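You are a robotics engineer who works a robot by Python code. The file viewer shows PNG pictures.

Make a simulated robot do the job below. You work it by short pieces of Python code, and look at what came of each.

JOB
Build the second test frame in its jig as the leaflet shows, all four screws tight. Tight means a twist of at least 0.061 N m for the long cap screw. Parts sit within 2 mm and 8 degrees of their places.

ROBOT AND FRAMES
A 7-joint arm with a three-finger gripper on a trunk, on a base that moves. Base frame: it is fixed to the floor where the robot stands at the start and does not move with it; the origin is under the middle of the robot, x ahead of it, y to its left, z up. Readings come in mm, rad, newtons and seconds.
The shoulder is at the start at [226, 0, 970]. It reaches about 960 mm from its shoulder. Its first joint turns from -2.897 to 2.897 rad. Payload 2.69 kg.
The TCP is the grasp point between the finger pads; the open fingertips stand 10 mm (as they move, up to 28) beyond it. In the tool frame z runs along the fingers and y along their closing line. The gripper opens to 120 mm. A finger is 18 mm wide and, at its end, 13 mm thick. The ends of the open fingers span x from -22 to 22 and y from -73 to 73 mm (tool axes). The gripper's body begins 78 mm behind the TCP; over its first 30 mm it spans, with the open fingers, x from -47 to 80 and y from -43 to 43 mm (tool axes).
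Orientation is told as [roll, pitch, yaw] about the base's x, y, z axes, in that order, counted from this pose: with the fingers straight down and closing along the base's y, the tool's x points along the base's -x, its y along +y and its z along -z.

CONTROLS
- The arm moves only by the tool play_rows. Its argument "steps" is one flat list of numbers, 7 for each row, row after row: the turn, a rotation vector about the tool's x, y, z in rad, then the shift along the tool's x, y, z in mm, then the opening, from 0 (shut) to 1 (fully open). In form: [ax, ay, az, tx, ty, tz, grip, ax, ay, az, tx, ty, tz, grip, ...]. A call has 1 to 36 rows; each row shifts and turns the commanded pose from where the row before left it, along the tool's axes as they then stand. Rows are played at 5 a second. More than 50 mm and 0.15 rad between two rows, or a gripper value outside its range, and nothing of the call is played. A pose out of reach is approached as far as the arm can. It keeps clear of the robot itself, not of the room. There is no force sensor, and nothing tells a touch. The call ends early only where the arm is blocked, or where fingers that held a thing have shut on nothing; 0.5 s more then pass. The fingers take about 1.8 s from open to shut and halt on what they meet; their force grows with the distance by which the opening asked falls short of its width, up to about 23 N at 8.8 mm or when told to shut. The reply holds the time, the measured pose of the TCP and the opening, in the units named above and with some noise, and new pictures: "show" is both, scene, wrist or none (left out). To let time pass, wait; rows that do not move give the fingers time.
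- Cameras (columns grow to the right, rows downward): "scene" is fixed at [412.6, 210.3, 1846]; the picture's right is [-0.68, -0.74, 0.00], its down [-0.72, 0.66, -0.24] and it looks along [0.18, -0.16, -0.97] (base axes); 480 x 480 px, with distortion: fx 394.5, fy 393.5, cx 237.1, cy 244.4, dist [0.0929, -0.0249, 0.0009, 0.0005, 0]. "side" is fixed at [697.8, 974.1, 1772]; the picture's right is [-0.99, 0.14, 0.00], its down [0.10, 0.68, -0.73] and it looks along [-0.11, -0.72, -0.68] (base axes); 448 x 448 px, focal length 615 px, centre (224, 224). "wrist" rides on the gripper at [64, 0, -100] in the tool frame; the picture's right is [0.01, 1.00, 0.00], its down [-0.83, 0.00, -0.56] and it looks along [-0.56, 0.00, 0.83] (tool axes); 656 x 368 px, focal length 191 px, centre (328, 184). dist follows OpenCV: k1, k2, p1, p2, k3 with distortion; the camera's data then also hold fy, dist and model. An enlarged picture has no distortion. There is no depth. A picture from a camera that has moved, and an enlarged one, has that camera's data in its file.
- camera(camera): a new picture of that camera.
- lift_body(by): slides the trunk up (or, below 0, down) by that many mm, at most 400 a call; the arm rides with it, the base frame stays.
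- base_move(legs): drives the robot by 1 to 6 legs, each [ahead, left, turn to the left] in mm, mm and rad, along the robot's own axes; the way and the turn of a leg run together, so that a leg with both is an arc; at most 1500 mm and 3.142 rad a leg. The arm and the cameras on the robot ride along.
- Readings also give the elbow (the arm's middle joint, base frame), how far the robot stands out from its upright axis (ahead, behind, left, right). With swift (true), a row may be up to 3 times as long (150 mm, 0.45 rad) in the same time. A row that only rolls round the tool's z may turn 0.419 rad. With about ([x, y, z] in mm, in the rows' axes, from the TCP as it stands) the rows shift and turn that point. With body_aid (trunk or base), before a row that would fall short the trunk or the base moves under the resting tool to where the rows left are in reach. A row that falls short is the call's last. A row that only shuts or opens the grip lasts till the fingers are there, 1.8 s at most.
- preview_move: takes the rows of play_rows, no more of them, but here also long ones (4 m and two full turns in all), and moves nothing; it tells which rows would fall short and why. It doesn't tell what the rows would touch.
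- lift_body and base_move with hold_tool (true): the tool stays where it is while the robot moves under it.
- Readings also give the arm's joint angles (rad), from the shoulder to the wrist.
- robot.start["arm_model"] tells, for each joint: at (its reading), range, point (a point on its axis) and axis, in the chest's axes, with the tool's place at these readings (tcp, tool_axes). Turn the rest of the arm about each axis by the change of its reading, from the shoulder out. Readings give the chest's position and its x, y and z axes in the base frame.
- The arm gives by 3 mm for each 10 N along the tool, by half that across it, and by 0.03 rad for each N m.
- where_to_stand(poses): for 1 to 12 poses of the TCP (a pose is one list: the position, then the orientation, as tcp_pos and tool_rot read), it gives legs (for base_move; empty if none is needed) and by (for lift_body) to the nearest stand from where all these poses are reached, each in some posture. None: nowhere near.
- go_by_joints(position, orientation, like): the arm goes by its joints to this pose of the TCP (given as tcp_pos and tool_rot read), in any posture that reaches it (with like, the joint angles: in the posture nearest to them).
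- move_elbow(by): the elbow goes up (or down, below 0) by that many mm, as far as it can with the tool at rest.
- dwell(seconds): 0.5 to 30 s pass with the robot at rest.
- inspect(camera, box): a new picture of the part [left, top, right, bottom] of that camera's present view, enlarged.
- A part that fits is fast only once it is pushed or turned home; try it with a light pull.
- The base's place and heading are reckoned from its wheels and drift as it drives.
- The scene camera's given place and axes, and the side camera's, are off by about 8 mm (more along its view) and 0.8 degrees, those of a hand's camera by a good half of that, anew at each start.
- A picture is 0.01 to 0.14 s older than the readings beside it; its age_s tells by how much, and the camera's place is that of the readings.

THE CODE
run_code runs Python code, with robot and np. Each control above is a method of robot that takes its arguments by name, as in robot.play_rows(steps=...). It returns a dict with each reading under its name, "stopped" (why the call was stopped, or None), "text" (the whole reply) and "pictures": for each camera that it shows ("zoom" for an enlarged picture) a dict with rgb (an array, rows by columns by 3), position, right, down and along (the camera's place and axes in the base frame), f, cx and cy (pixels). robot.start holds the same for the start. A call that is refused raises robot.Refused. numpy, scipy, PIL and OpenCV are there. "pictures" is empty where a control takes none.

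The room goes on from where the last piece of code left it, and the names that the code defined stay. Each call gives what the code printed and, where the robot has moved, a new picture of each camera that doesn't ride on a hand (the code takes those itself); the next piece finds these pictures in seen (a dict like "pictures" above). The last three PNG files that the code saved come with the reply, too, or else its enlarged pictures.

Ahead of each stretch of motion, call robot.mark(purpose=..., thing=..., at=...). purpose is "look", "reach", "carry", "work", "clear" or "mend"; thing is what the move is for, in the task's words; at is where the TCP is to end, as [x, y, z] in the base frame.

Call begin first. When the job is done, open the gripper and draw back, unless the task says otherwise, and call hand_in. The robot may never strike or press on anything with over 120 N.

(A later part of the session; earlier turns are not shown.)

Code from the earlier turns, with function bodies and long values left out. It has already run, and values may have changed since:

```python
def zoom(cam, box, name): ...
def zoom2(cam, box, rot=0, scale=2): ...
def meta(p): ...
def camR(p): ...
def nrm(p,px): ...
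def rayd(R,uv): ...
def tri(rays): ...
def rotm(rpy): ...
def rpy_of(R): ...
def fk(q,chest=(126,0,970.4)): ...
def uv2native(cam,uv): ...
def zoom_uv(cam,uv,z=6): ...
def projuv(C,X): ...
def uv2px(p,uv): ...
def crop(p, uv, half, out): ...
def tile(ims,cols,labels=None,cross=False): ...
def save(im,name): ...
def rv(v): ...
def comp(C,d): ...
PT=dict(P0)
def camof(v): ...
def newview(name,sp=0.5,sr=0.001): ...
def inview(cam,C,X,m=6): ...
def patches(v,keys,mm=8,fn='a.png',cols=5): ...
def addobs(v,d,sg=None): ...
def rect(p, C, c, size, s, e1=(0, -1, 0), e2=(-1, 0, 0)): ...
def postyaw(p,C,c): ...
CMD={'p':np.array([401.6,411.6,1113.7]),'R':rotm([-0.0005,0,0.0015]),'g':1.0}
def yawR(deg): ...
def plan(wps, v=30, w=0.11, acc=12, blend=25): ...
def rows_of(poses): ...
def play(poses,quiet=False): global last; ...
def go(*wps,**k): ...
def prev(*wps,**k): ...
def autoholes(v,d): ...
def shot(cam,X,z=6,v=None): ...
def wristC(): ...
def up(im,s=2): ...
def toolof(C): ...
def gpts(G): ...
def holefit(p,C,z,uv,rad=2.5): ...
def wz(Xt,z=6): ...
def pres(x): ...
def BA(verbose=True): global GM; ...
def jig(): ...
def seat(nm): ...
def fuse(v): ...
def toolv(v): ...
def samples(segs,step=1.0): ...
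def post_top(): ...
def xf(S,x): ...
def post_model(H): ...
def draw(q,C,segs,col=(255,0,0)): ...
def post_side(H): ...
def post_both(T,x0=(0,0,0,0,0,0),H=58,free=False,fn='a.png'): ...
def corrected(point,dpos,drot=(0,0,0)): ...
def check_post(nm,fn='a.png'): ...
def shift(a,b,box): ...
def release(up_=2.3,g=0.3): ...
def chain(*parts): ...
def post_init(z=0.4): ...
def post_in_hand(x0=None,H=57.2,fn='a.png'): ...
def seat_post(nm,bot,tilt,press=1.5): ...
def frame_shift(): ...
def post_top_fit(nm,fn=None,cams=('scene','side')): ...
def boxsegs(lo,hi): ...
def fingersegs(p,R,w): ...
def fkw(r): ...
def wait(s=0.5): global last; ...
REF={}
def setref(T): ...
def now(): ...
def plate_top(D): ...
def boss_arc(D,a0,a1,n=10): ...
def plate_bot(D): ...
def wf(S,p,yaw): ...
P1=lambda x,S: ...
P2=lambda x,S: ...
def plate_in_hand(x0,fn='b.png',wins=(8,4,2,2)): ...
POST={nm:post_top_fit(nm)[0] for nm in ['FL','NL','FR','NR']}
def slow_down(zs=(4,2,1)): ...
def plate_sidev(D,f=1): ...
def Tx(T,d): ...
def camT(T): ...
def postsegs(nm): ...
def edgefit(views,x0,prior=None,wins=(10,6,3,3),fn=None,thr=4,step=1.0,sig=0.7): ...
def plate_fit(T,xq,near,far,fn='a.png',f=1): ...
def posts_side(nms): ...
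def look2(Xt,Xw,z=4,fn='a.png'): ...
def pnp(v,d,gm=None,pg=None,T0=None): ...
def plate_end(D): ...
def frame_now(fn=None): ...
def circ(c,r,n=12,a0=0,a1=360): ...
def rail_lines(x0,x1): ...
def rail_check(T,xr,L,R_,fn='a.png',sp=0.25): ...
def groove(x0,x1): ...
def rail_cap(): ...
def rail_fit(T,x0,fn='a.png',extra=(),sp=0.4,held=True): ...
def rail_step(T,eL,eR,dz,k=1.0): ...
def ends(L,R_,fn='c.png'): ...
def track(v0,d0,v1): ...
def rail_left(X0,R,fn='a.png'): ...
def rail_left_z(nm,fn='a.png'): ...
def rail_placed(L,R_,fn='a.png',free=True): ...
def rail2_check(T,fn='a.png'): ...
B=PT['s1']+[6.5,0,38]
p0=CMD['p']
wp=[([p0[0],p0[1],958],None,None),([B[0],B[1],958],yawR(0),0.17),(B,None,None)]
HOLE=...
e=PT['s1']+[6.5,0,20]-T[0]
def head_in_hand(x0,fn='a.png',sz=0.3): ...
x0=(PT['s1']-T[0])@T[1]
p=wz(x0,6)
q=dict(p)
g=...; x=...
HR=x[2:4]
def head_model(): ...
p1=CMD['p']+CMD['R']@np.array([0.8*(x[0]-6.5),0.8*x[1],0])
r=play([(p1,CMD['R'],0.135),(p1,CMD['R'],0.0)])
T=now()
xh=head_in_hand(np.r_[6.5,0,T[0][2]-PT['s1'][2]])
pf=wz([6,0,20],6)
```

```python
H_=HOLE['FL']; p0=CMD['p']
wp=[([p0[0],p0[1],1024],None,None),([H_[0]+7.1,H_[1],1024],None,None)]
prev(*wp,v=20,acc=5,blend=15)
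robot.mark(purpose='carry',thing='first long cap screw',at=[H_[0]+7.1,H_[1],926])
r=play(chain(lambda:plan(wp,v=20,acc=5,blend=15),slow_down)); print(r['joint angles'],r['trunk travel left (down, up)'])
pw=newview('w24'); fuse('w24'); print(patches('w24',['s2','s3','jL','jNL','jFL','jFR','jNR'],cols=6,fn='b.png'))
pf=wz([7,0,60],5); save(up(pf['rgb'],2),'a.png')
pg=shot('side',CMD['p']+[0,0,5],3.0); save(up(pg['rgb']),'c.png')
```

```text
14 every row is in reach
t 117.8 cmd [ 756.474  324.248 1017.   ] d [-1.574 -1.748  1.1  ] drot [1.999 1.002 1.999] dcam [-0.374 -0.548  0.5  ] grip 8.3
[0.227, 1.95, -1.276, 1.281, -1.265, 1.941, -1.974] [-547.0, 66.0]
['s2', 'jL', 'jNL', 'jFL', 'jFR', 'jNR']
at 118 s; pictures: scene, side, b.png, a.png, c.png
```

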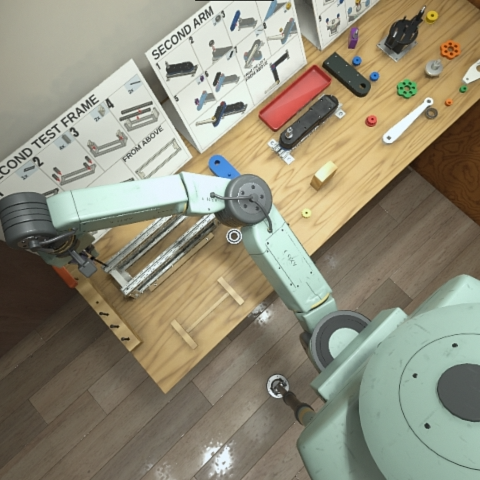

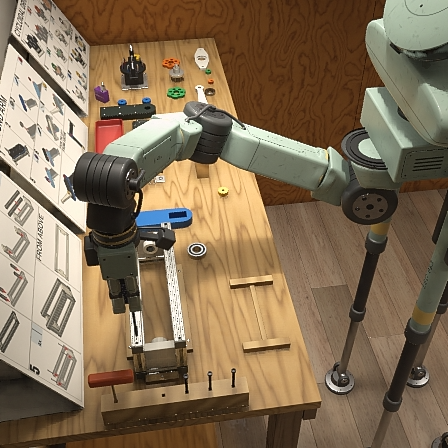

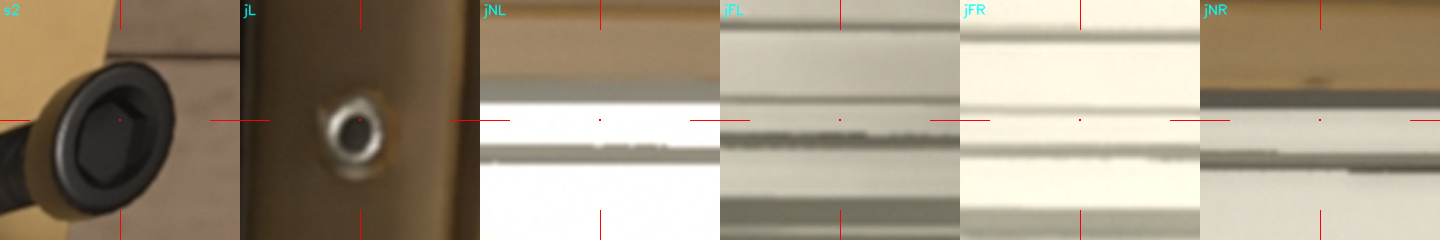

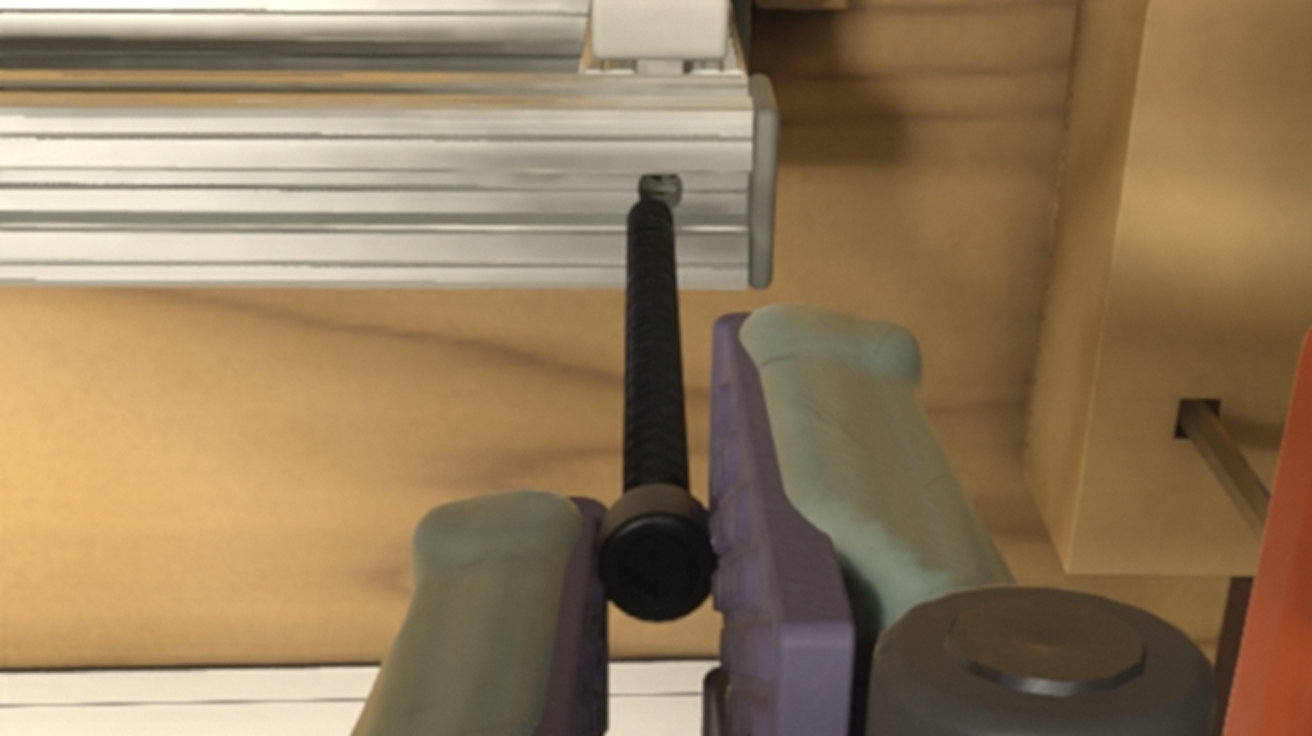

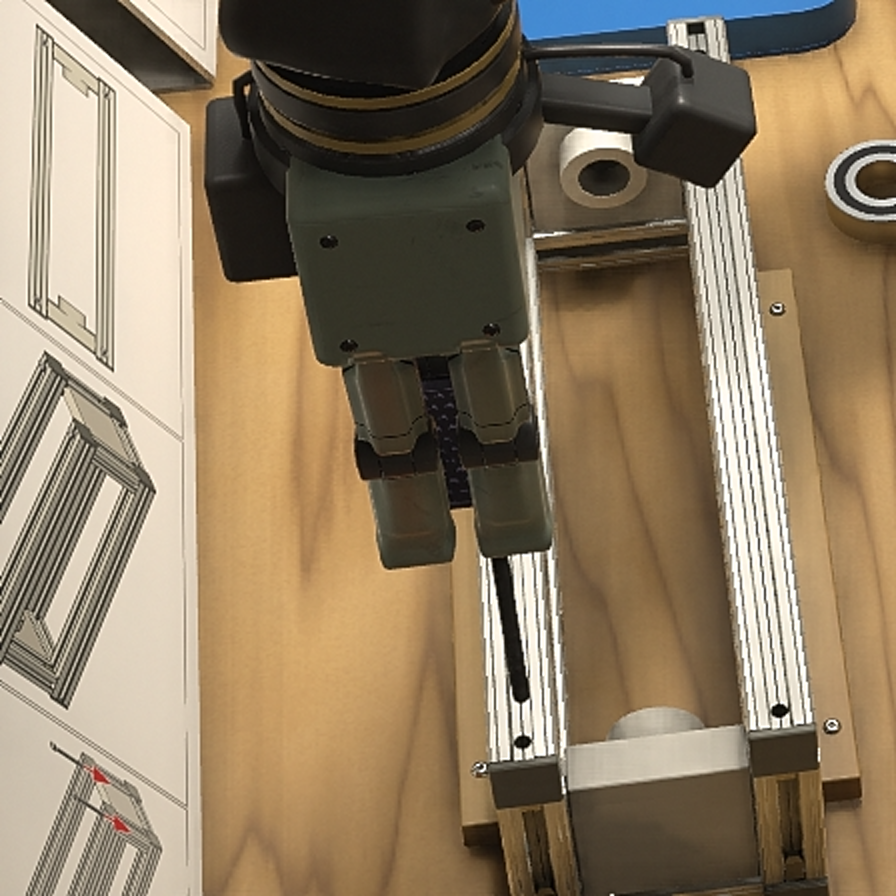

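```python
T=pnp('w24',dict(s2=(114,138),jL=(116,132)),[(328.5,241.5),(475,225.5),(348.5,345.5),(491.5,329.5)],pg,T0=now()); setref(T); print(REF['dp'])
def tri_view(X,mm=18,fn='a.png',T=None):
    ims=[]
    for c in ('side','scene','wrist'):
        C=camT(T or now()) if c=='wrist' else camof(c); uv=projuv(C,X); p=zoom_uv(c,uv); d=((X-C[0])@C[1])[2]
        ims.append(crop(p,uv,mm*p['f']/d,420)['rgb'])
    save(tile(ims,3),fn)
tri_view(HOLE['FL']+[0,0,6])
```

```text
pnp [-1.513 -0.957  0.924] [3.445 1.36  5.155] max res 1.11
[-0.959  0.317  0.038]
at 118 s; pictures: a.png
```

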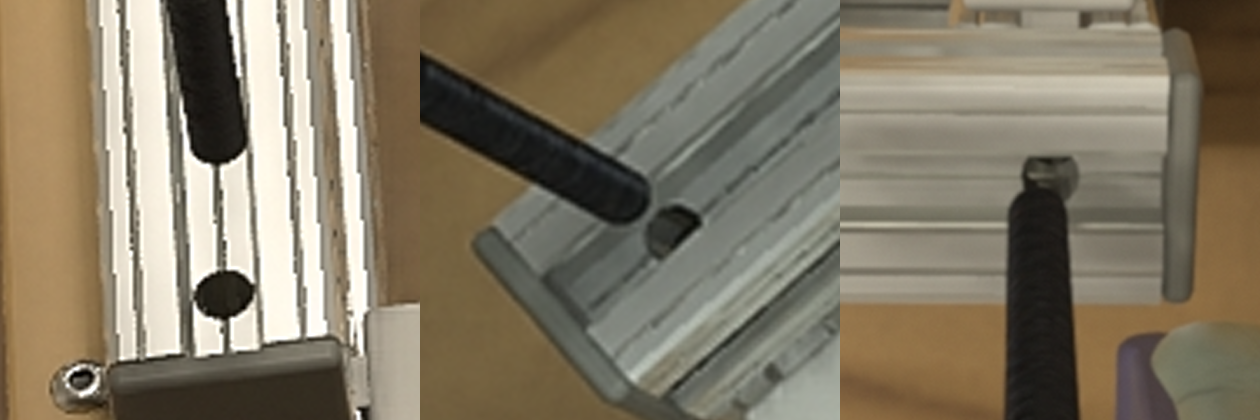

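```python
def cyl_sil(C,tip,ax,r,s0,s1,arc=True):
    v=C[0]-tip; u=v-ax*(v@ax); u/=np.linalg.norm(u); n=np.cross(ax,u)
    S=[[tip+s*r*n+ax*a,tip+s*r*n+ax*b] for s in (-1,1) for a,b in ((s0,(s0+s1)/2),((s0+s1)/2,s1))]
    if arc:
        for a in np.radians(np.linspace(-60,60,9)): S.append([tip+ax*0.4+r*(np.cos(a+e)*u+np.sin(a+e)*n) for e in (-.08,.08)])
    return np.array(S)
def hole_meas(nm,T=None):
    X=HOLE[nm]-[0,0,6.1]; ps=shot('side',X)
    x,sd,q=edgefit([(ps,lambda x:(ps['C'],circ(np.r_[x,X[2]],2.58,24)))],X[:2],wins=(4,3,2,2)); print('hole',nm,x-X[:2],q); return x,q
SL=90.
def screw_fit(T,tip0,ax0,nm,cams=('side','scene','wrist'),fn='a.png',arc=True,s0=2,wins=(8,5,2,2)):
    axf=lambda x: np.array([x[3],x[4],1])/np.linalg.norm([x[3],x[4],1]); vs=[]
    for c in cams:
        C=camT(T) if c=='wrist' else camof(c); p=zoom_uv(c,projuv(C,tip0+[0,0,25]))
        vs.append((p,lambda x,C=C,c=c:(C,cyl_sil(C,x[:3]+([0,x[6],0] if c=='wrist' else np.zeros(3)),axf(x),x[5],s0,70 if c=='wrist' else 50,arc and c!='wrist'))))
    x,sd,q=edgefit(vs,np.r_[tip0,ax0[:2],2.45,0],prior=lambda x:[x[6]/0.15,(x[2]-tip0[2])/(3 if arc else 0.3)],wins=wins,fn=fn,step=1.5)
    print('tip-hole',x[:3]-HOLE[nm],'lean',1e3*x[3:5],'r',round(x[5],2),'wrist dy',round(x[6],2),q)
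    return x[:3],axf(x)
hole_meas('FL')
tip,ax=screw_fit(T,HOLE['FL']+[-1,-0.7,12],np.array([0,0,1.]),'FL')
xh=head_in_hand(xh,None); print(T[0]+T[1]@xh-tip)
```

```text
hole FL [-0.035  0.06 ] 1.0
tip-hole [-1.503 -1.183 13.485] lean [-1.979  3.059] r 2.45 wrist dy 0.06 0.99
head [ 7.146  0.072 18.454] 0.92
[-0.082  0.325 89.373]
at 118 s; pictures: a.png
```

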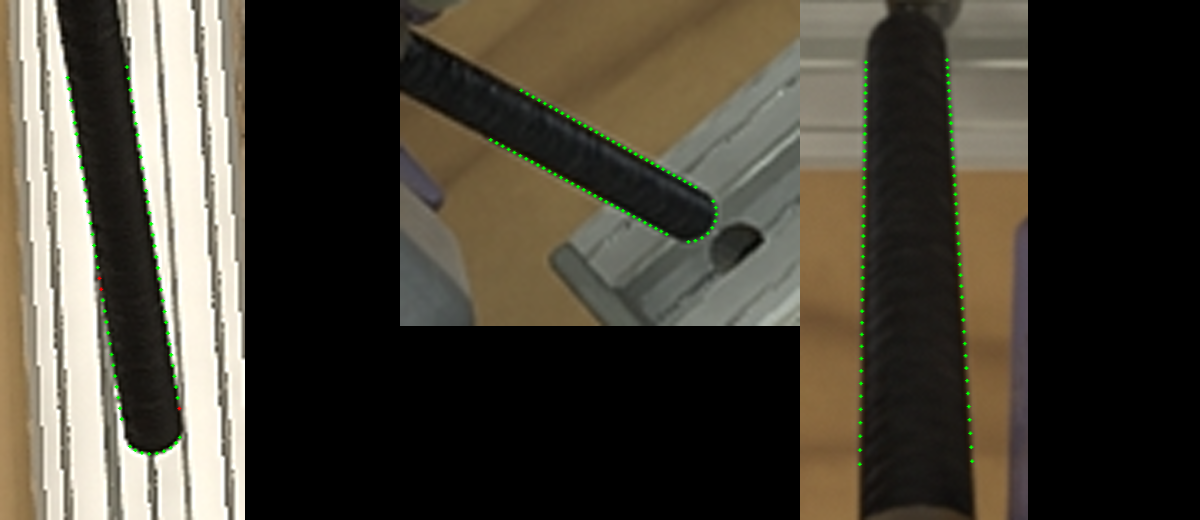

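```python
def step(dxy,dz,prof=(0.15,0.45,0.75,0.92,1)):
    p1=CMD['p']+np.r_[dxy,0]; return play([(p1-[0,0,z*dz],CMD['R'],CMD['g']) for z in prof])
def screw_again(nm,**k):
    global tip,ax,T
    tt=T[1].T@(tip-T[0]); T=now(); tip,ax=screw_fit(T,T[0]+T[1]@tt,ax,nm,**k); return tip-HOLE[nm]
e=tip-HOLE['FL']; step(-0.85*e[:2],e[2]-1.8)
def screw_fit(T,tip0,ax0,nm,cams=('side','scene','wrist'),fn='a.png',arc=True,s0=2,wins=(8,5,2,2),wy=0.5):
    axf=lambda x: np.array([x[3],x[4],1])/np.linalg.norm([x[3],x[4],1]); vs=[]
    for c in cams:
        C=camT(T) if c=='wrist' else camof(c); p=zoom_uv(c,projuv(C,tip0+[0,0,25]))
        if c=='wrist':
            s=1 if nm[1]=='L' else -1; cap=HOLE[nm]+np.array([[[-9,10*s,0],[-4,10*s,0]],[[4,10*s,0],[9,10*s,0]]]); cap=np.r_[cap,cap]
            vs.append((p,lambda x,C=C:((C[0]-[0,x[6],0],C[1]),np.r_[cyl_sil(C,x[:3],axf(x),x[5],s0,70,False),cap])))
        else: vs.append((p,lambda x,C=C:(C,cyl_sil(C,x[:3],axf(x),x[5],s0,50,arc))))
    x,sd,q=edgefit(vs,np.r_[tip0,ax0[:2],2.45,0],prior=lambda x:[x[6]/wy,(x[2]-tip0[2])/(3 if arc else 0.3)],wins=wins,fn=fn,step=1.5)
    print('tip-hole',x[:3]-HOLE[nm],'lean',1e3*x[3:5],'r',round(x[5],2),'wrist dy',round(x[6],2),q)
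    return x[:3],axf(x)
e=screw_again('FL')
```

```text
t 119.1 cmd [ 757.751  325.254 1005.315] d [ 0.749 -0.354  0.285] drot [1.998 1.004 3.999] dcam [-1.351 -0.754  0.385] grip 8.3
tip-hole [0.493 0.234 1.418] lean [-1.245  2.547] r 2.45 wrist dy 0.48 1.0
at 119 s; pictures: scene, side, a.png
```

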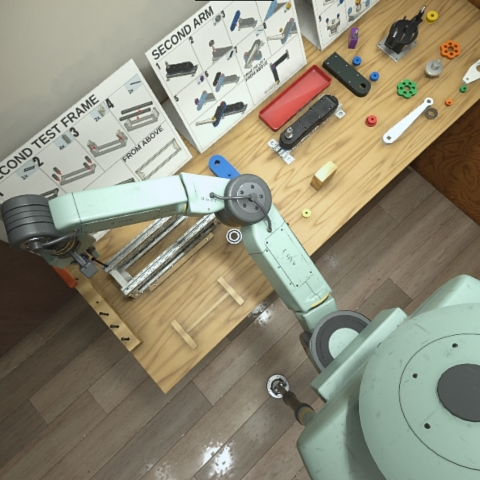

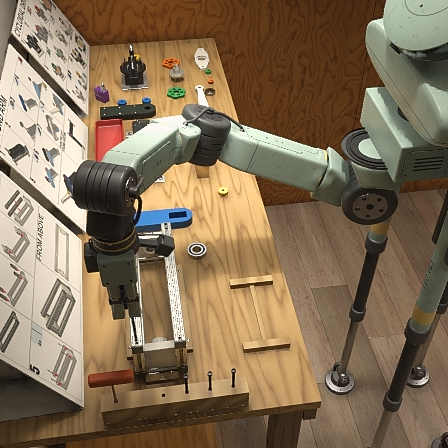

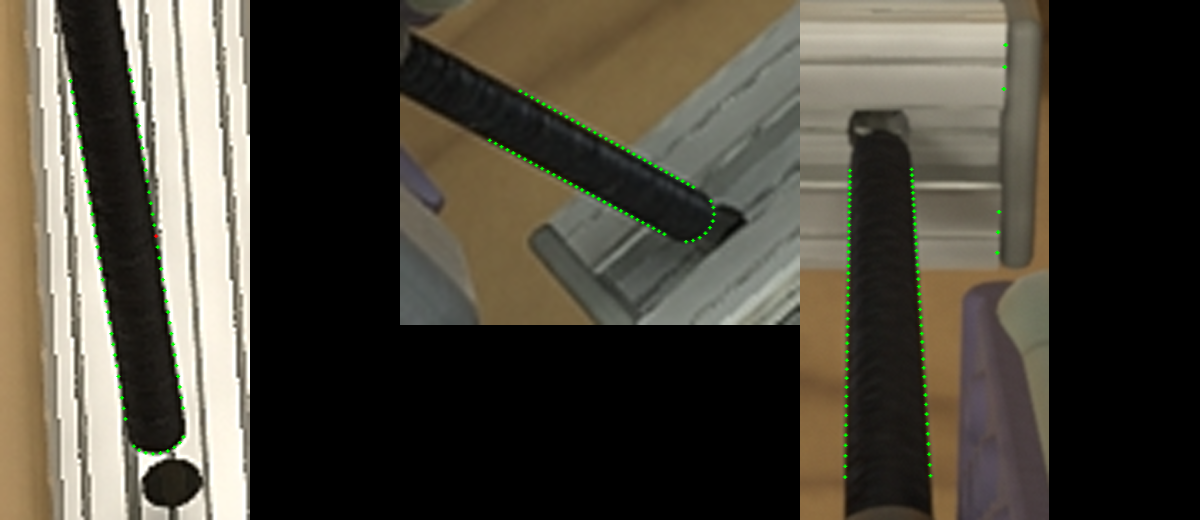

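```python
step(-0.8*e[:2],6.3,(0.1,0.4,0.8,1)); e=screw_again('FL',arc=False,s0=8,fn=None); print('dz',T[0][2]-CMD['p'][2])
if np.abs(e[:2]).max()<0.7:
    step(-0.6*e[:2],5,(0.1,0.35,0.7,1)); e=screw_again('FL',arc=False,s0=13); print('dz',T[0][2]-CMD['p'][2]); xh2=head_in_hand(xh,None,3)
```

```text
t 120.1 cmd [757.357 325.066 999.015] d [-0.557 -1.066  1.085] drot [1.998 1.004 3.999] dcam [-0.957 -0.466  0.885] grip 8.3
tip-hole [-0.052 -0.286 -4.623] lean [-3.365  2.892] r 2.45 wrist dy -0.39 0.98
dz 0.4468182273067214
t 121.2 cmd [757.389 325.238 994.015] d [0.511 0.262 0.585] drot [-0.001  1.     2.   ] dcam [-0.689  0.662 -0.015] grip 8.3
tip-hole [  0.474   0.959 -10.184] lean [-3.163  5.296] r 2.42 wrist dy -0.67 0.92
dz -0.11271897362485106
head [ 7.193  0.065 18.332] 0.88
at 121 s; pictures: scene, side, a.png
```

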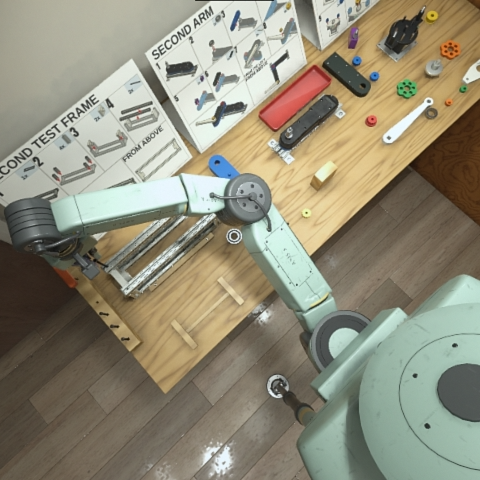

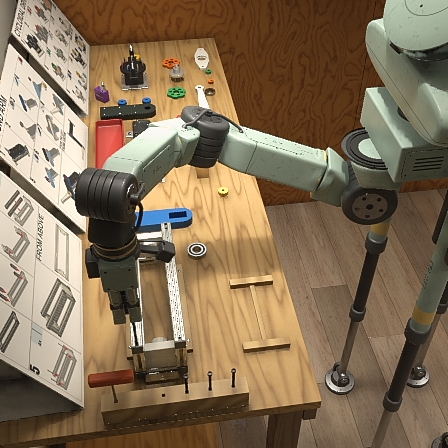

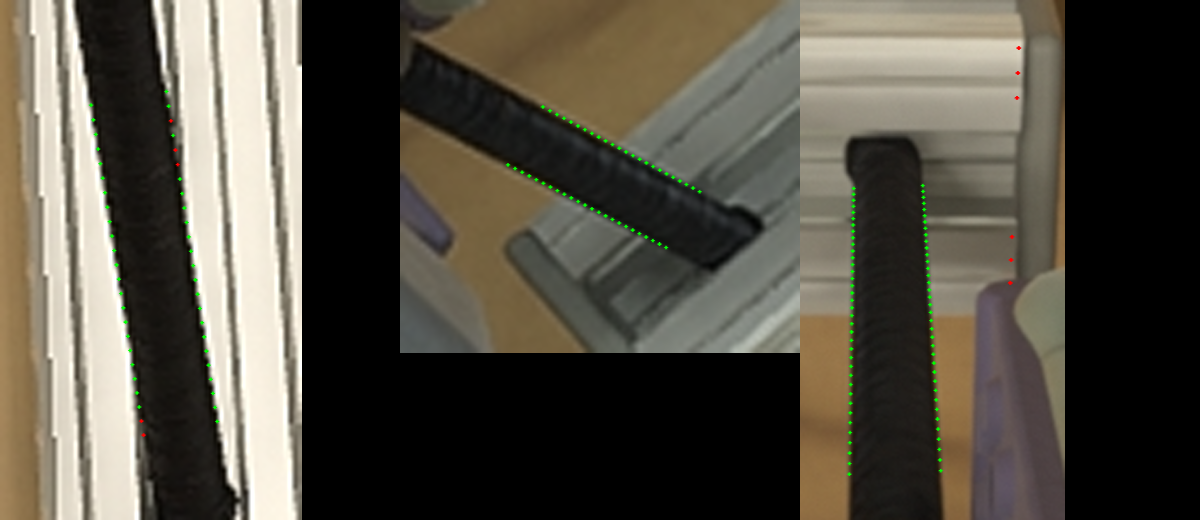

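```python
step([-0.35,-0.45],14,(0.1,0.3,0.55,0.75,0.9,1)); e=screw_again('FL',arc=False,s0=27,fn=None); dz=T[0][2]-CMD['p'][2]; print('dz',dz); xh2=head_in_hand(xh,None,3)
if dz<1.8 and abs(xh2[2]-xh[2])<1:
    go((CMD['p']+[0,0,-50],None,None),v=10,acc=3); Tn=now(); print(Tn[0]-CMD['p'], Tn[0]+Tn[1]@xh-HOLE['FL']); xh2=head_in_hand(xh,None,3)
tri_view(HOLE['FL']+[0,0,6])
```

```text
t 122.7 cmd [757.039 324.788 980.015] d [ 0.461 -0.588  0.185] drot [1.999 1.002 1.999] dcam [-0.439  0.512  1.385] grip 8.3
tip-hole [ -0.161   0.114 -24.453] lean [-0.691  3.582] r 2.46 wrist dy 0.21 0.97
dz -0.3918839514590218
head [ 7.319  0.069 18.082] 0.96
t 124.7 cmd [757.039 324.788 930.015] d [-0.739  1.112  0.985] drot [1.999 1.002 1.999] dcam [-0.639  0.312 -0.615] grip 8.3
[-0.015 -0.428 -0.584] [ 0.449  0.219 14.376]
head [ 7.337  0.056 18.025] 0.93
at 125 s; pictures: scene, side, a.png
```

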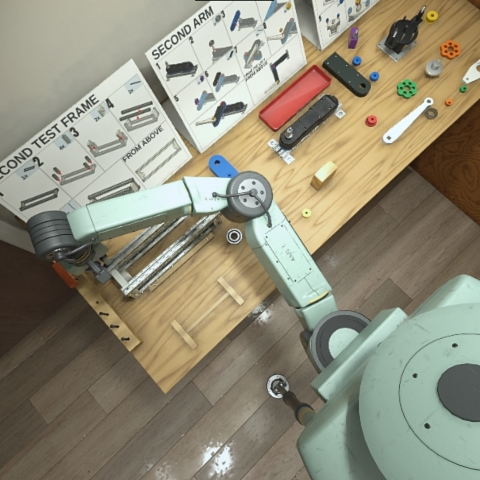

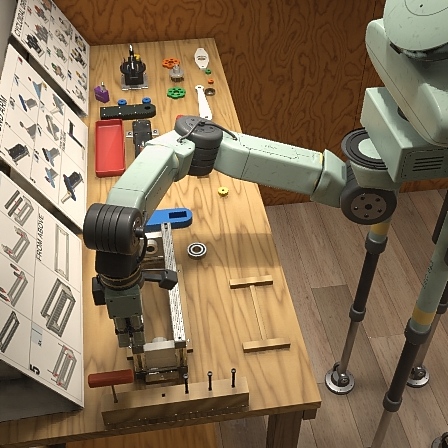

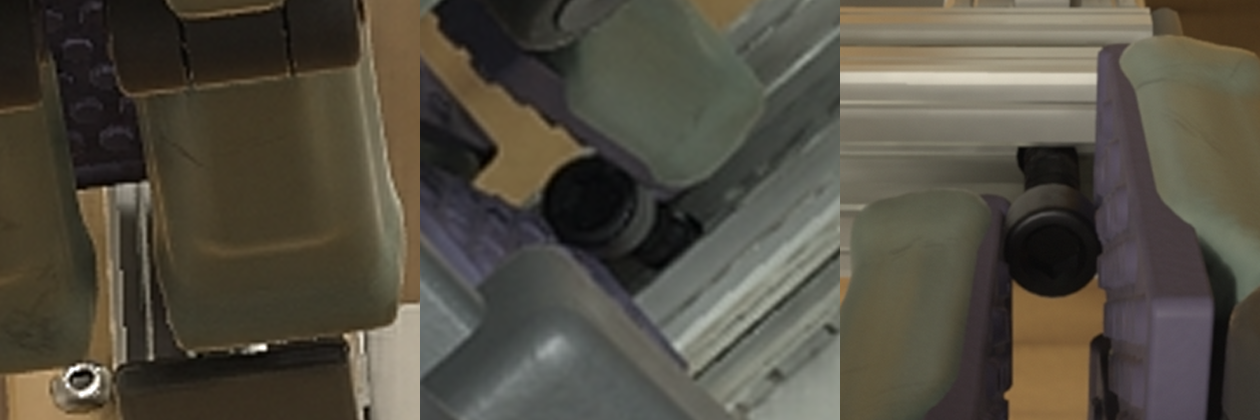

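```python
step([-0.3,-0.1],3.8,(0.3,0.75,1)); Tn=now(); print(Tn[0]-CMD['p'], Tn[0]+Tn[1]@xh2-HOLE['FL']); xh2=head_in_hand(xh,None,3)
robot.mark(purpose='clear',thing='first long cap screw',at=CMD['p'].tolist())
play([(CMD['p'],CMD['R'],0.15)])
tri_view(HOLE['FL']+[0,0,6])
```

```text
t 125.5 cmd [756.739 324.688 926.215] d [-0.439 -0.988  1.885] drot [1.999 1.002 1.999] dcam [-0.739 -0.288  0.185] grip 8.3
[-0.574 -1.59   1.144] [-0.557 -1.043 12.717]
head [ 7.405  0.051 17.848] 0.96
t 126.1 cmd [756.739 324.688 926.215] d [-0.839 -0.388 -1.215] drot [1.999 1.002 1.999] dcam [-1.239 -0.488  0.085] grip 17.8
at 126 s; pictures: scene, side, a.png
```

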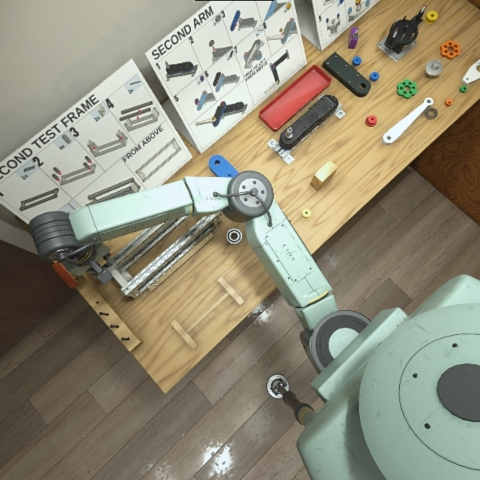

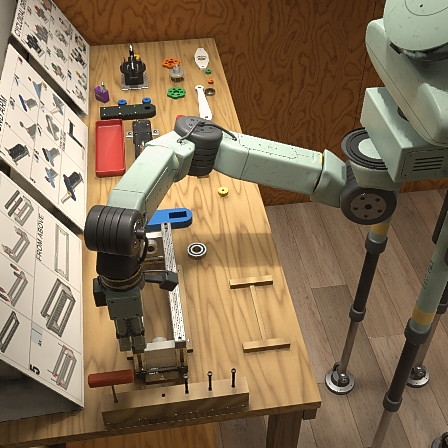

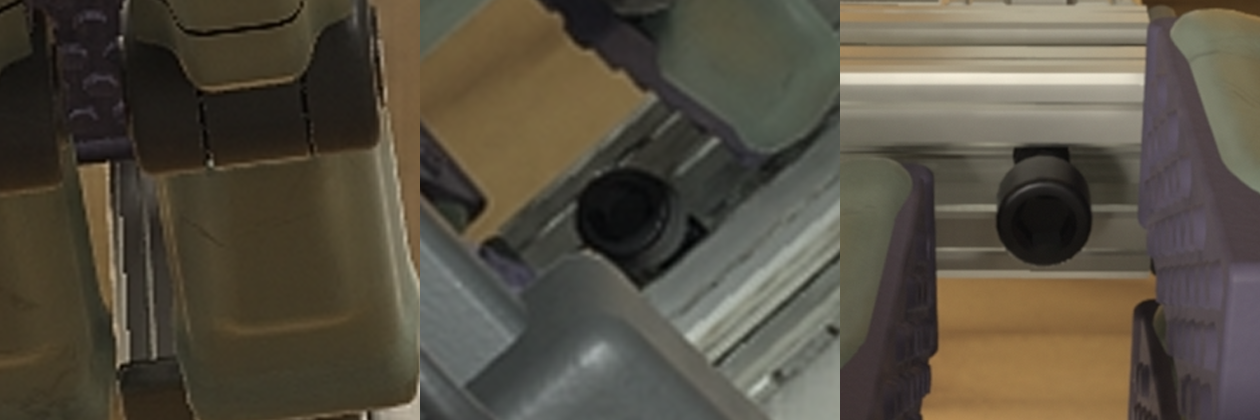

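```python
def reach_screw(k,name,ztr=948):
    global T,xh
    B=PT[k]+[6.7,0.5,19.5]; p0=CMD['p']
    robot.mark(purpose='reach',thing=name,at=B.tolist())
    play(chain(lambda:plan([([p0[0],p0[1],ztr],None,None),([B[0],B[1],ztr],None,None),(B+[0,0,7],None,None)],v=36,acc=8,blend=16),slow_down))
    T=now(); x0=(PT[k]-T[0])@T[1]; print(x0); xh=head_in_hand(x0,'a.png',0.05)
def gam(p,g=0.6): q=dict(p); q['rgb']=(255*(p['rgb']/255.)**g).astype('u1'); return q
def head_sil(C,X):
    v=C[0]-X; a=np.degrees(np.arctan2(v[1],v[0]))
    return np.r_[circ(X-[0,0,0.5],HR[0],16,a+90,a+280),circ(X,HR[1],16)]
def head_world(nm,z0=6.5,cams=('side','scene'),fn='b.png',T=None,sxy=0.5):
    X=HOLE[nm]+[0,0,z0]; vs=[]
    for c in cams:
        C=camT(T) if c=='wrist' else camof(c); p=gam(zoom_uv(c,projuv(C,X))); vs.append((p,lambda x,C=C:(C,head_sil(C,x))))
    x,sd,q=edgefit(vs,X,prior=lambda x:(x-X)/[sxy,sxy,5],wins=(6,4,2,2),fn=fn,thr=2); print('head',nm,x-HOLE[nm],q); return x
reach_screw('s2','second long cap screw')
head_world('FL'); tri_view(HOLE['FL']+[0,0,3],fn='c.png')
```

```text
t 128.8 cmd [679.153 404.936 912.738] d [ 0.247 -0.536 -0.238] drot [0.998 1.001 2.999] dcam [-0.753 -1.736  1.162] grip 17.8
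[ 6.869  1.555 19.677]
head [ 5.754  0.935 19.672] 1.0
head FL [-0.613 -0.05   8.447] 1.0
at 129 s; pictures: scene, side, a.png, b.png, c.png
```

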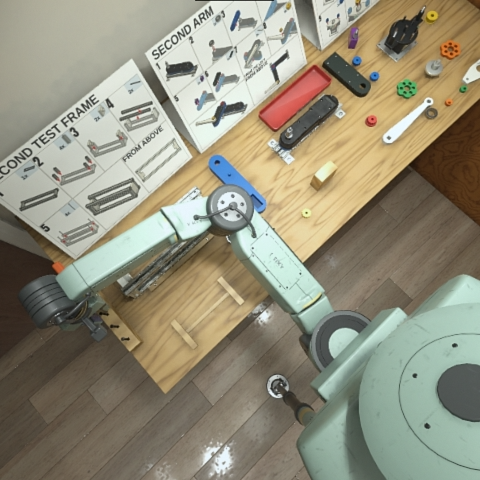

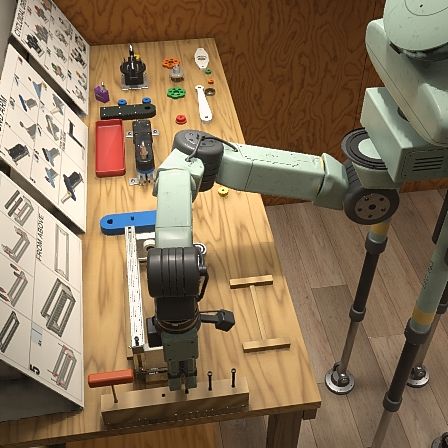

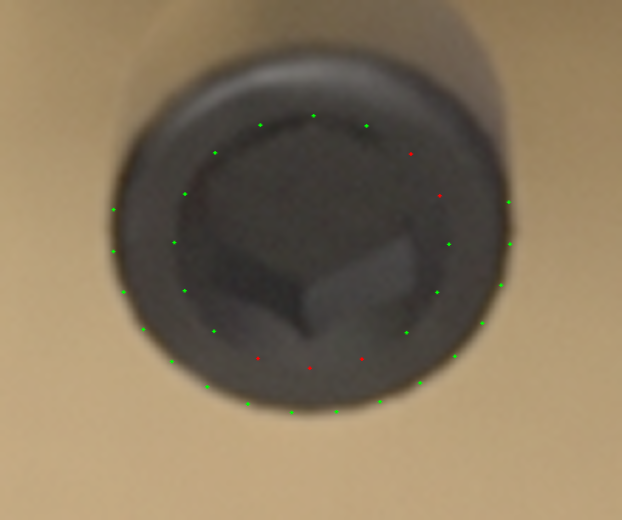

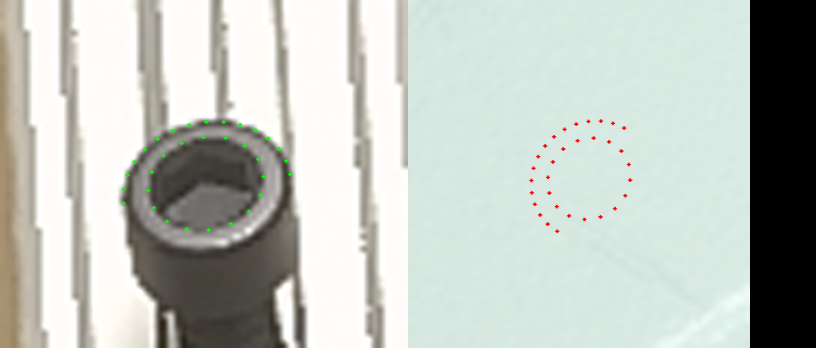

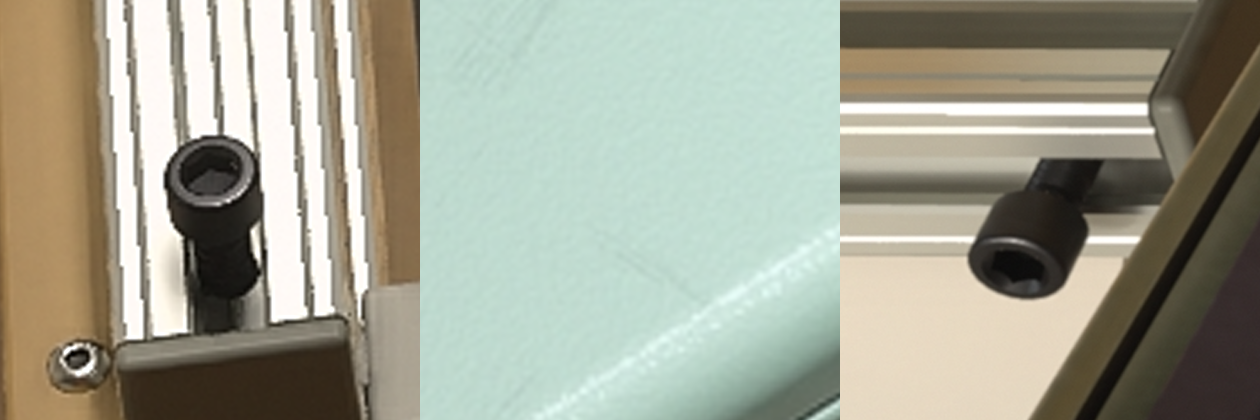

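```python
def grip_screw():
    global T,xh
    p1=CMD['p']+CMD['R']@np.array([0.7*(xh[0]-6.5),0.7*xh[1],0])
    r=play([(p1,CMD['R'],0.125),(p1,CMD['R'],0.0)]); T=now(); xh=head_in_hand(np.r_[6.5,0.05,xh[2]],'b.png',0.3)
    assert 7<r['grip_width']<9.5 and 5<xh[0]<8.2
def carry_screw(nm,name,ztr=1020):
    H_=HOLE[nm]; p0=CMD['p']; B=H_+[xh[0]+0.2,0.3,xh[2]+89.6+4]
    robot.mark(purpose='carry',thing=name,at=[B[0],B[1],927])
    r=play(chain(lambda:plan([([p0[0],p0[1],ztr],None,None),([B[0],B[1],ztr],None,None),(B+[0,0,3.5],None,None)],v=26,acc=6,blend=12),lambda:slow_down((2.3,1.2)))); print(r['joint angles'])
grip_screw(); carry_screw('NL','second long cap screw',1024)
T=now(); tip0=T[0]+T[1]@(xh+[0,0,89.4]); tri_view(HOLE['NL']+[0,0,6],fn='c.png'); hole_meas('NL')
tip,ax=screw_fit(T,tip0,np.array([0,0,1.]),'NL')
```

```text
t 129.7 cmd [679.676 405.59  912.738] d [-1.876 -0.59  -0.538] drot [0.998 1.001 2.999] dcam [-1.676  0.21  -0.738] grip 8.4
head [ 5.491  0.095 19.591] 0.92
t 132.8 cmd [ 680.801  324.555 1009.776] d [ 1.599 -0.755  0.424] drot [0.998 1.001 2.999] dcam [ 0.199 -1.255  0.524] grip 8.4
[0.316, 1.934, -1.196, 1.569, -1.183, 1.922, -1.751]
hole NL [-0.313 -0.106] 1.0
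tip-hole [ 0.609 -1.563  5.792] lean [-3.245  6.47 ] r 2.42 wrist dy -0.97 0.96
at 133 s; pictures: scene, side, b.png, c.png, a.png
```

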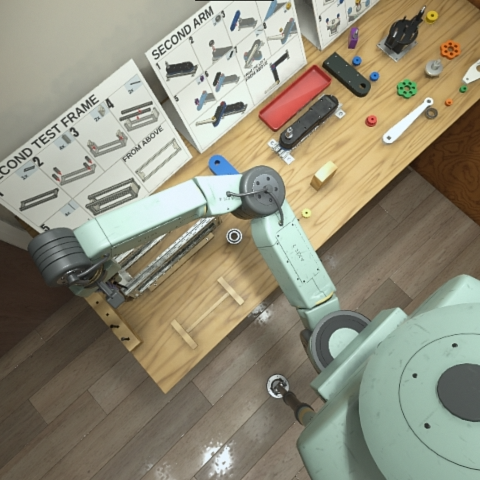

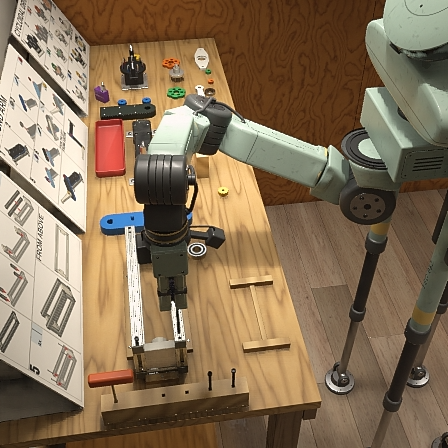

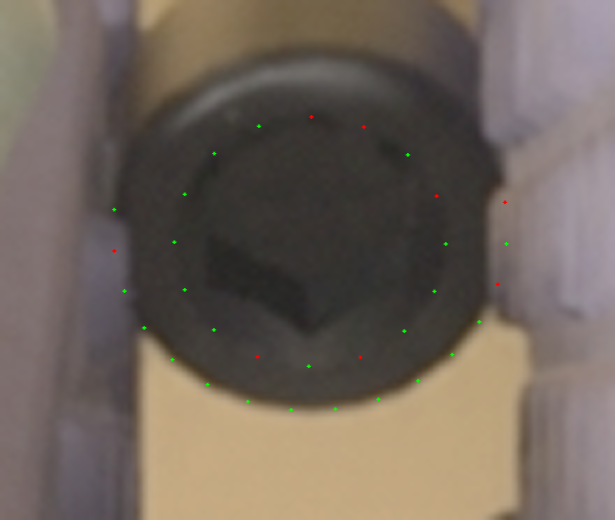

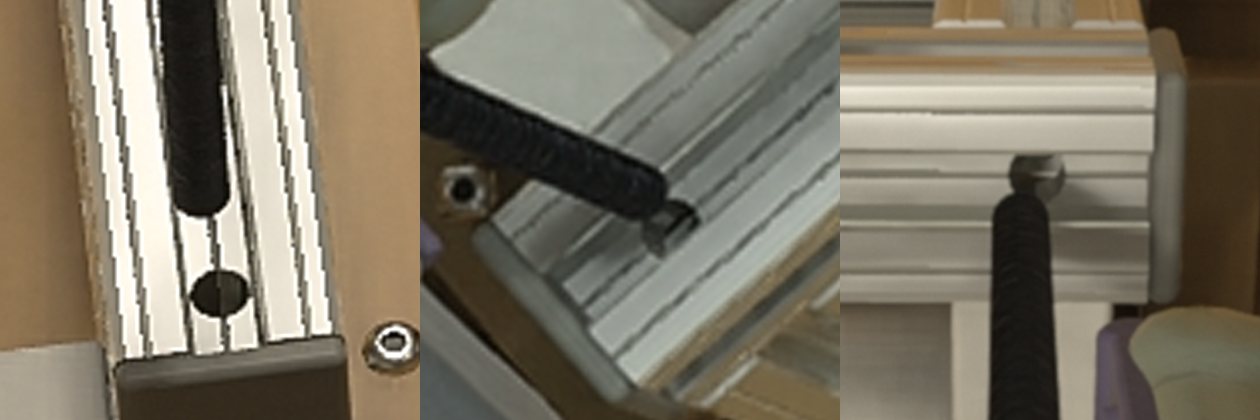

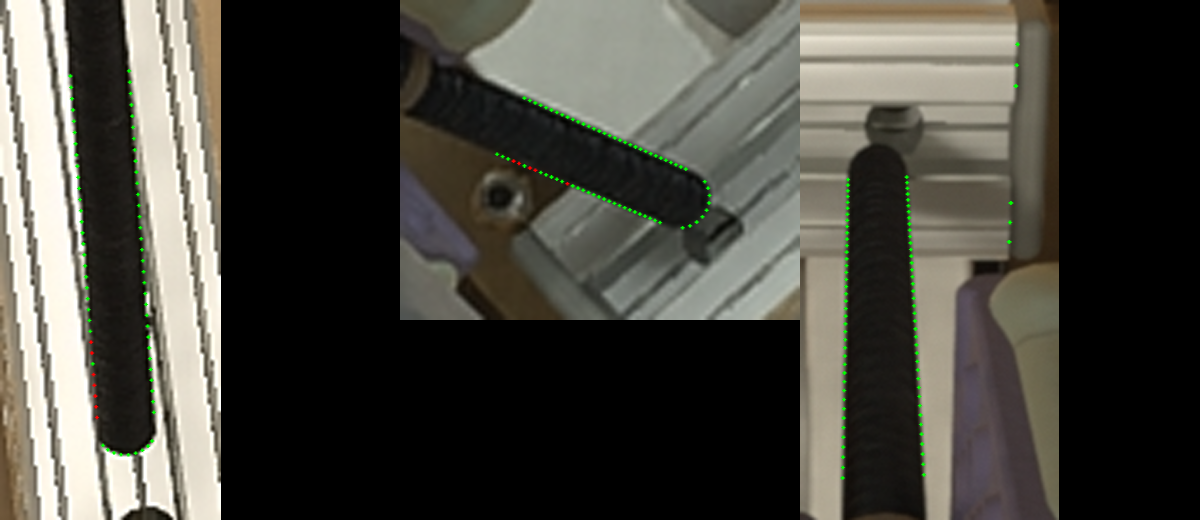

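```python
HOLE['NL'][:2]+=[-0.313,-0.106]
def free():
    global xh2
    dz=now()[0][2]-CMD['p'][2]; xh2=head_in_hand(xh,None,3); print('dz',round(dz,2))
    assert dz<2.0 and abs(xh2[2]-xh[2])<1.3, 'blocked'
def feed_screw(nm,cams=('side','scene','wrist')):
    e=tip-HOLE[nm]; step(-0.8*e[:2],e[2]-1.2,(0.15,0.5,0.85,1)); e=screw_again(nm,fn=None,cams=cams)
    assert np.abs(e[:2]).max()<1.2
    step(-0.7*e[:2],e[2]+4.9,(0.05,0.35,0.8,1)); e=screw_again(nm,arc=False,s0=8,fn=None,cams=cams); free()
    assert np.abs(e[:2]).max()<0.9
    step(-0.5*e[:2],5,(0.1,0.35,0.7,1)); e=screw_again(nm,arc=False,s0=13,fn=None,cams=cams); free()
    step(-0.5*e[:2],14,(0.15,0.45,0.7,0.88,1)); e=screw_again(nm,arc=False,s0=27,cams=cams); free()
    h=CMD['p'][2]-27.2-HOLE[nm][2]-4.5
    go((CMD['p']+np.r_[-0.5*(e[:2]+ax[:2]*80),-h],None,None),v=10,acc=3); free()
feed_screw('NL')
robot.mark(purpose='clear',thing='second long cap screw',at=CMD['p'].tolist())
play([(CMD['p'],CMD['R'],0.15)])
tri_view(HOLE['NL']+[0,0,6],fn='c.png')
```

```text
t 133.8 cmd [ 680.063  325.72  1005.184] d [ 1.337 -1.22   2.316] drot [0.998 1.001 2.999] dcam [-0.963 -1.42   1.816] grip 8.4
tip-hole [-0.375 -0.129  2.145] lean [-1.155  4.896] r 2.42 wrist dy -0.66 0.99
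t 134.9 cmd [680.326 325.811 998.139] d [-0.226 -0.811  0.261] drot [0.998 1.001 2.999] dcam [ 0.174 -2.011 -0.439] grip 8.4
tip-hole [-0.656 -0.231 -6.186] lean [-1.447  4.399] r 2.41 wrist dy -0.18 0.99
head [ 5.416  0.1   19.769] 0.92
dz 0.25
t 136.0 cmd [680.654 325.926 993.139] d [-0.654 -0.126  1.661] drot [0.998 1.001 2.999] dcam [-1.454 -1.426  2.161] grip 8.4
tip-hole [-0.816  0.254 -9.97 ] lean [-1.758  5.109] r 2.42 wrist dy 0.06 0.99
head [ 5.855  0.121 18.886] 0.92
dz 1.46
t 137.3 cmd [681.062 325.799 979.139] d [ 0.138 -1.399  1.161] drot [0.998 1.001 2.999] dcam [-1.062 -0.299  1.061] grip 8.4
tip-hole [ -0.264  -0.034 -24.931] lean [-1.602  6.197] r 2.45 wrist dy -0.6 1.0
head [ 5.624  0.083 19.362] 0.88
dz 0.49
t 139.3 cmd [681.258 325.568 928.285] d [0.542 0.932 1.715] drot [0.998 1.001 2.999] dcam [-0.758  0.032  0.315] grip 8.4
head [ 5.899  0.106 18.662] 0.96
dz 1.26
t 139.8 cmd [681.258 325.568 928.285] d [0.542 1.132 1.815] drot [0.998 1.001 2.999] dcam [-0.858  0.132  0.415] grip 17.6
at 140 s; pictures: scene, side, a.png, c.png
```

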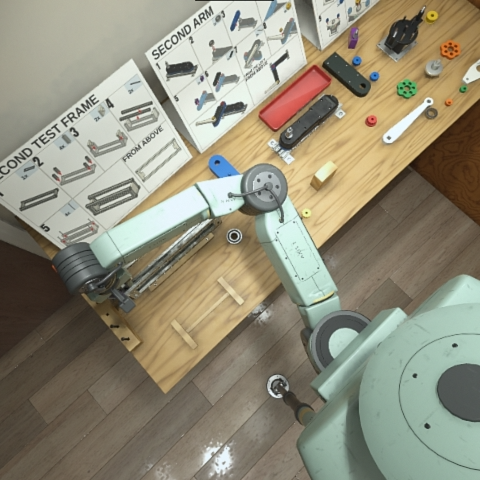

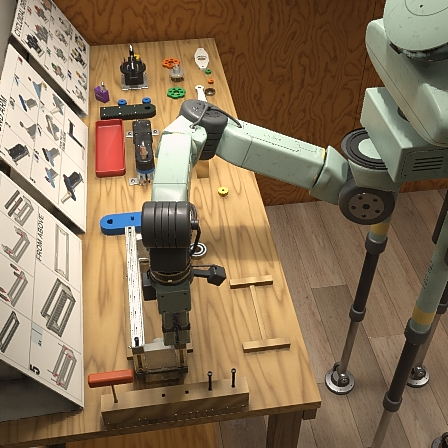

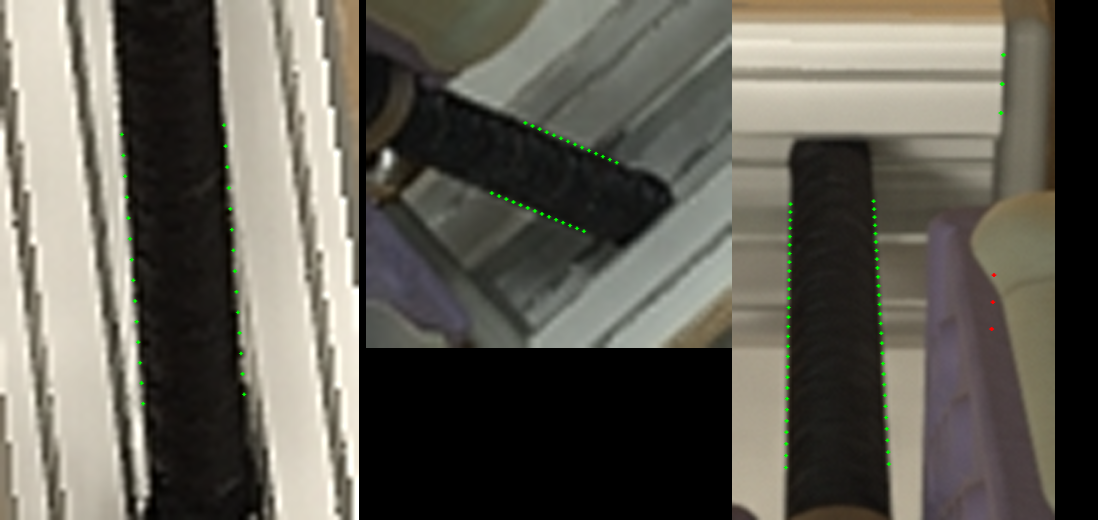

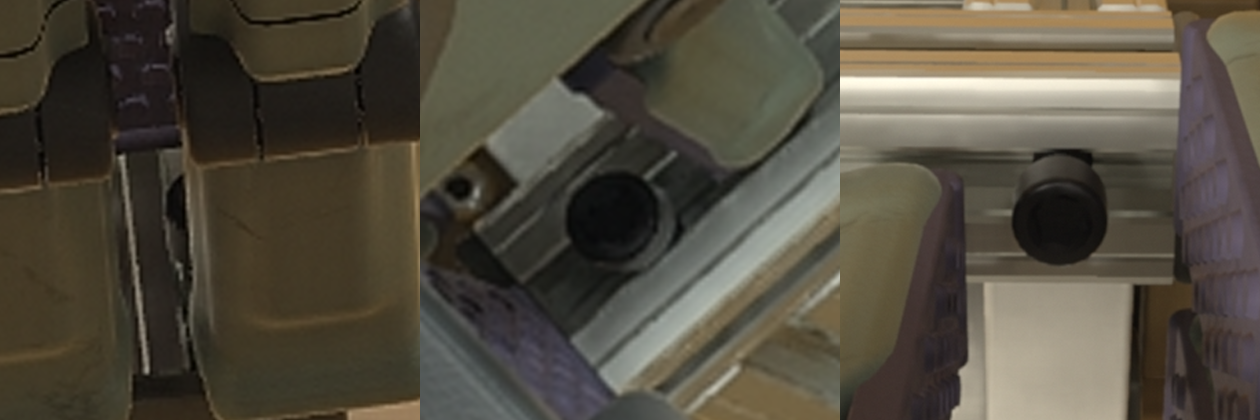

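```python
reach_screw('s3','third long cap screw')
grip_screw()
def carry_screw(nm,name,ztr=1026):
    H_=HOLE[nm]; p0=CMD['p']; B=H_+[xh[0]+0.2,0.5,xh[2]+89.6+3]
    robot.mark(purpose='carry',thing=name,at=[B[0],B[1],927])
    r=play(chain(lambda:plan([([p0[0],p0[1],ztr],None,None),([B[0],B[1],ztr],None,None),(B+[0,0,3.5],None,None)],v=30,acc=6,blend=12),lambda:slow_down((2.3,1.2)))); print(r['joint angles'])
carry_screw('FR','third long cap screw')
T=now(); tip0=T[0]+T[1]@(xh+[0,0,89.4]); tri_view(HOLE['FR']+[0,0,6],fn='c.png')
for nm in ['FR','NR']:
    x,q=hole_meas(nm)
    if q>0.9: HOLE[nm][:2]=x
tip,ax=screw_fit(T,tip0,np.array([0,0,1.]),'FR')
head_world('FL',8); head_world('NL',8)
```

```text
t 142.5 cmd [639.22  405.03  912.677] d [-1.12  -1.43   0.023] drot [0.998 1.001 2.999] dcam [-1.32  -0.43   0.223] grip 17.6
[ 4.91   0.263 19.351]
head [ 4.616  0.38  19.35 ] 0.96
t 143.4 cmd [640.539 405.296 912.677] d [-0.039  0.204 -0.177] drot [0.998 1.001 2.999] dcam [-2.439  0.504  0.023] grip 8.2
head [ 5.977  0.085 19.256] 0.93
t 148.3 cmd [ 756.65    44.752 1008.385] d [-0.35   0.248  1.415] drot [0.998 1.001 2.999] dcam [-1.05  -0.652  0.415] grip 8.2
[0.902, 1.929, -1.197, 1.553, -1.196, 1.925, -2.356]
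hole FR [-0.338  0.641] 1.0
hole NR [-0.065  1.315] 1.0
tip-hole [-2.323 -1.07   4.178] lean [15.875  4.535] r 2.41 wrist dy 0.19 0.97
head FL [-0.394  1.174  8.896] 0.98
head NL [-0.173  1.176  8.938] 1.0
at 148 s; pictures: scene, side, c.png, a.png, b.png
```

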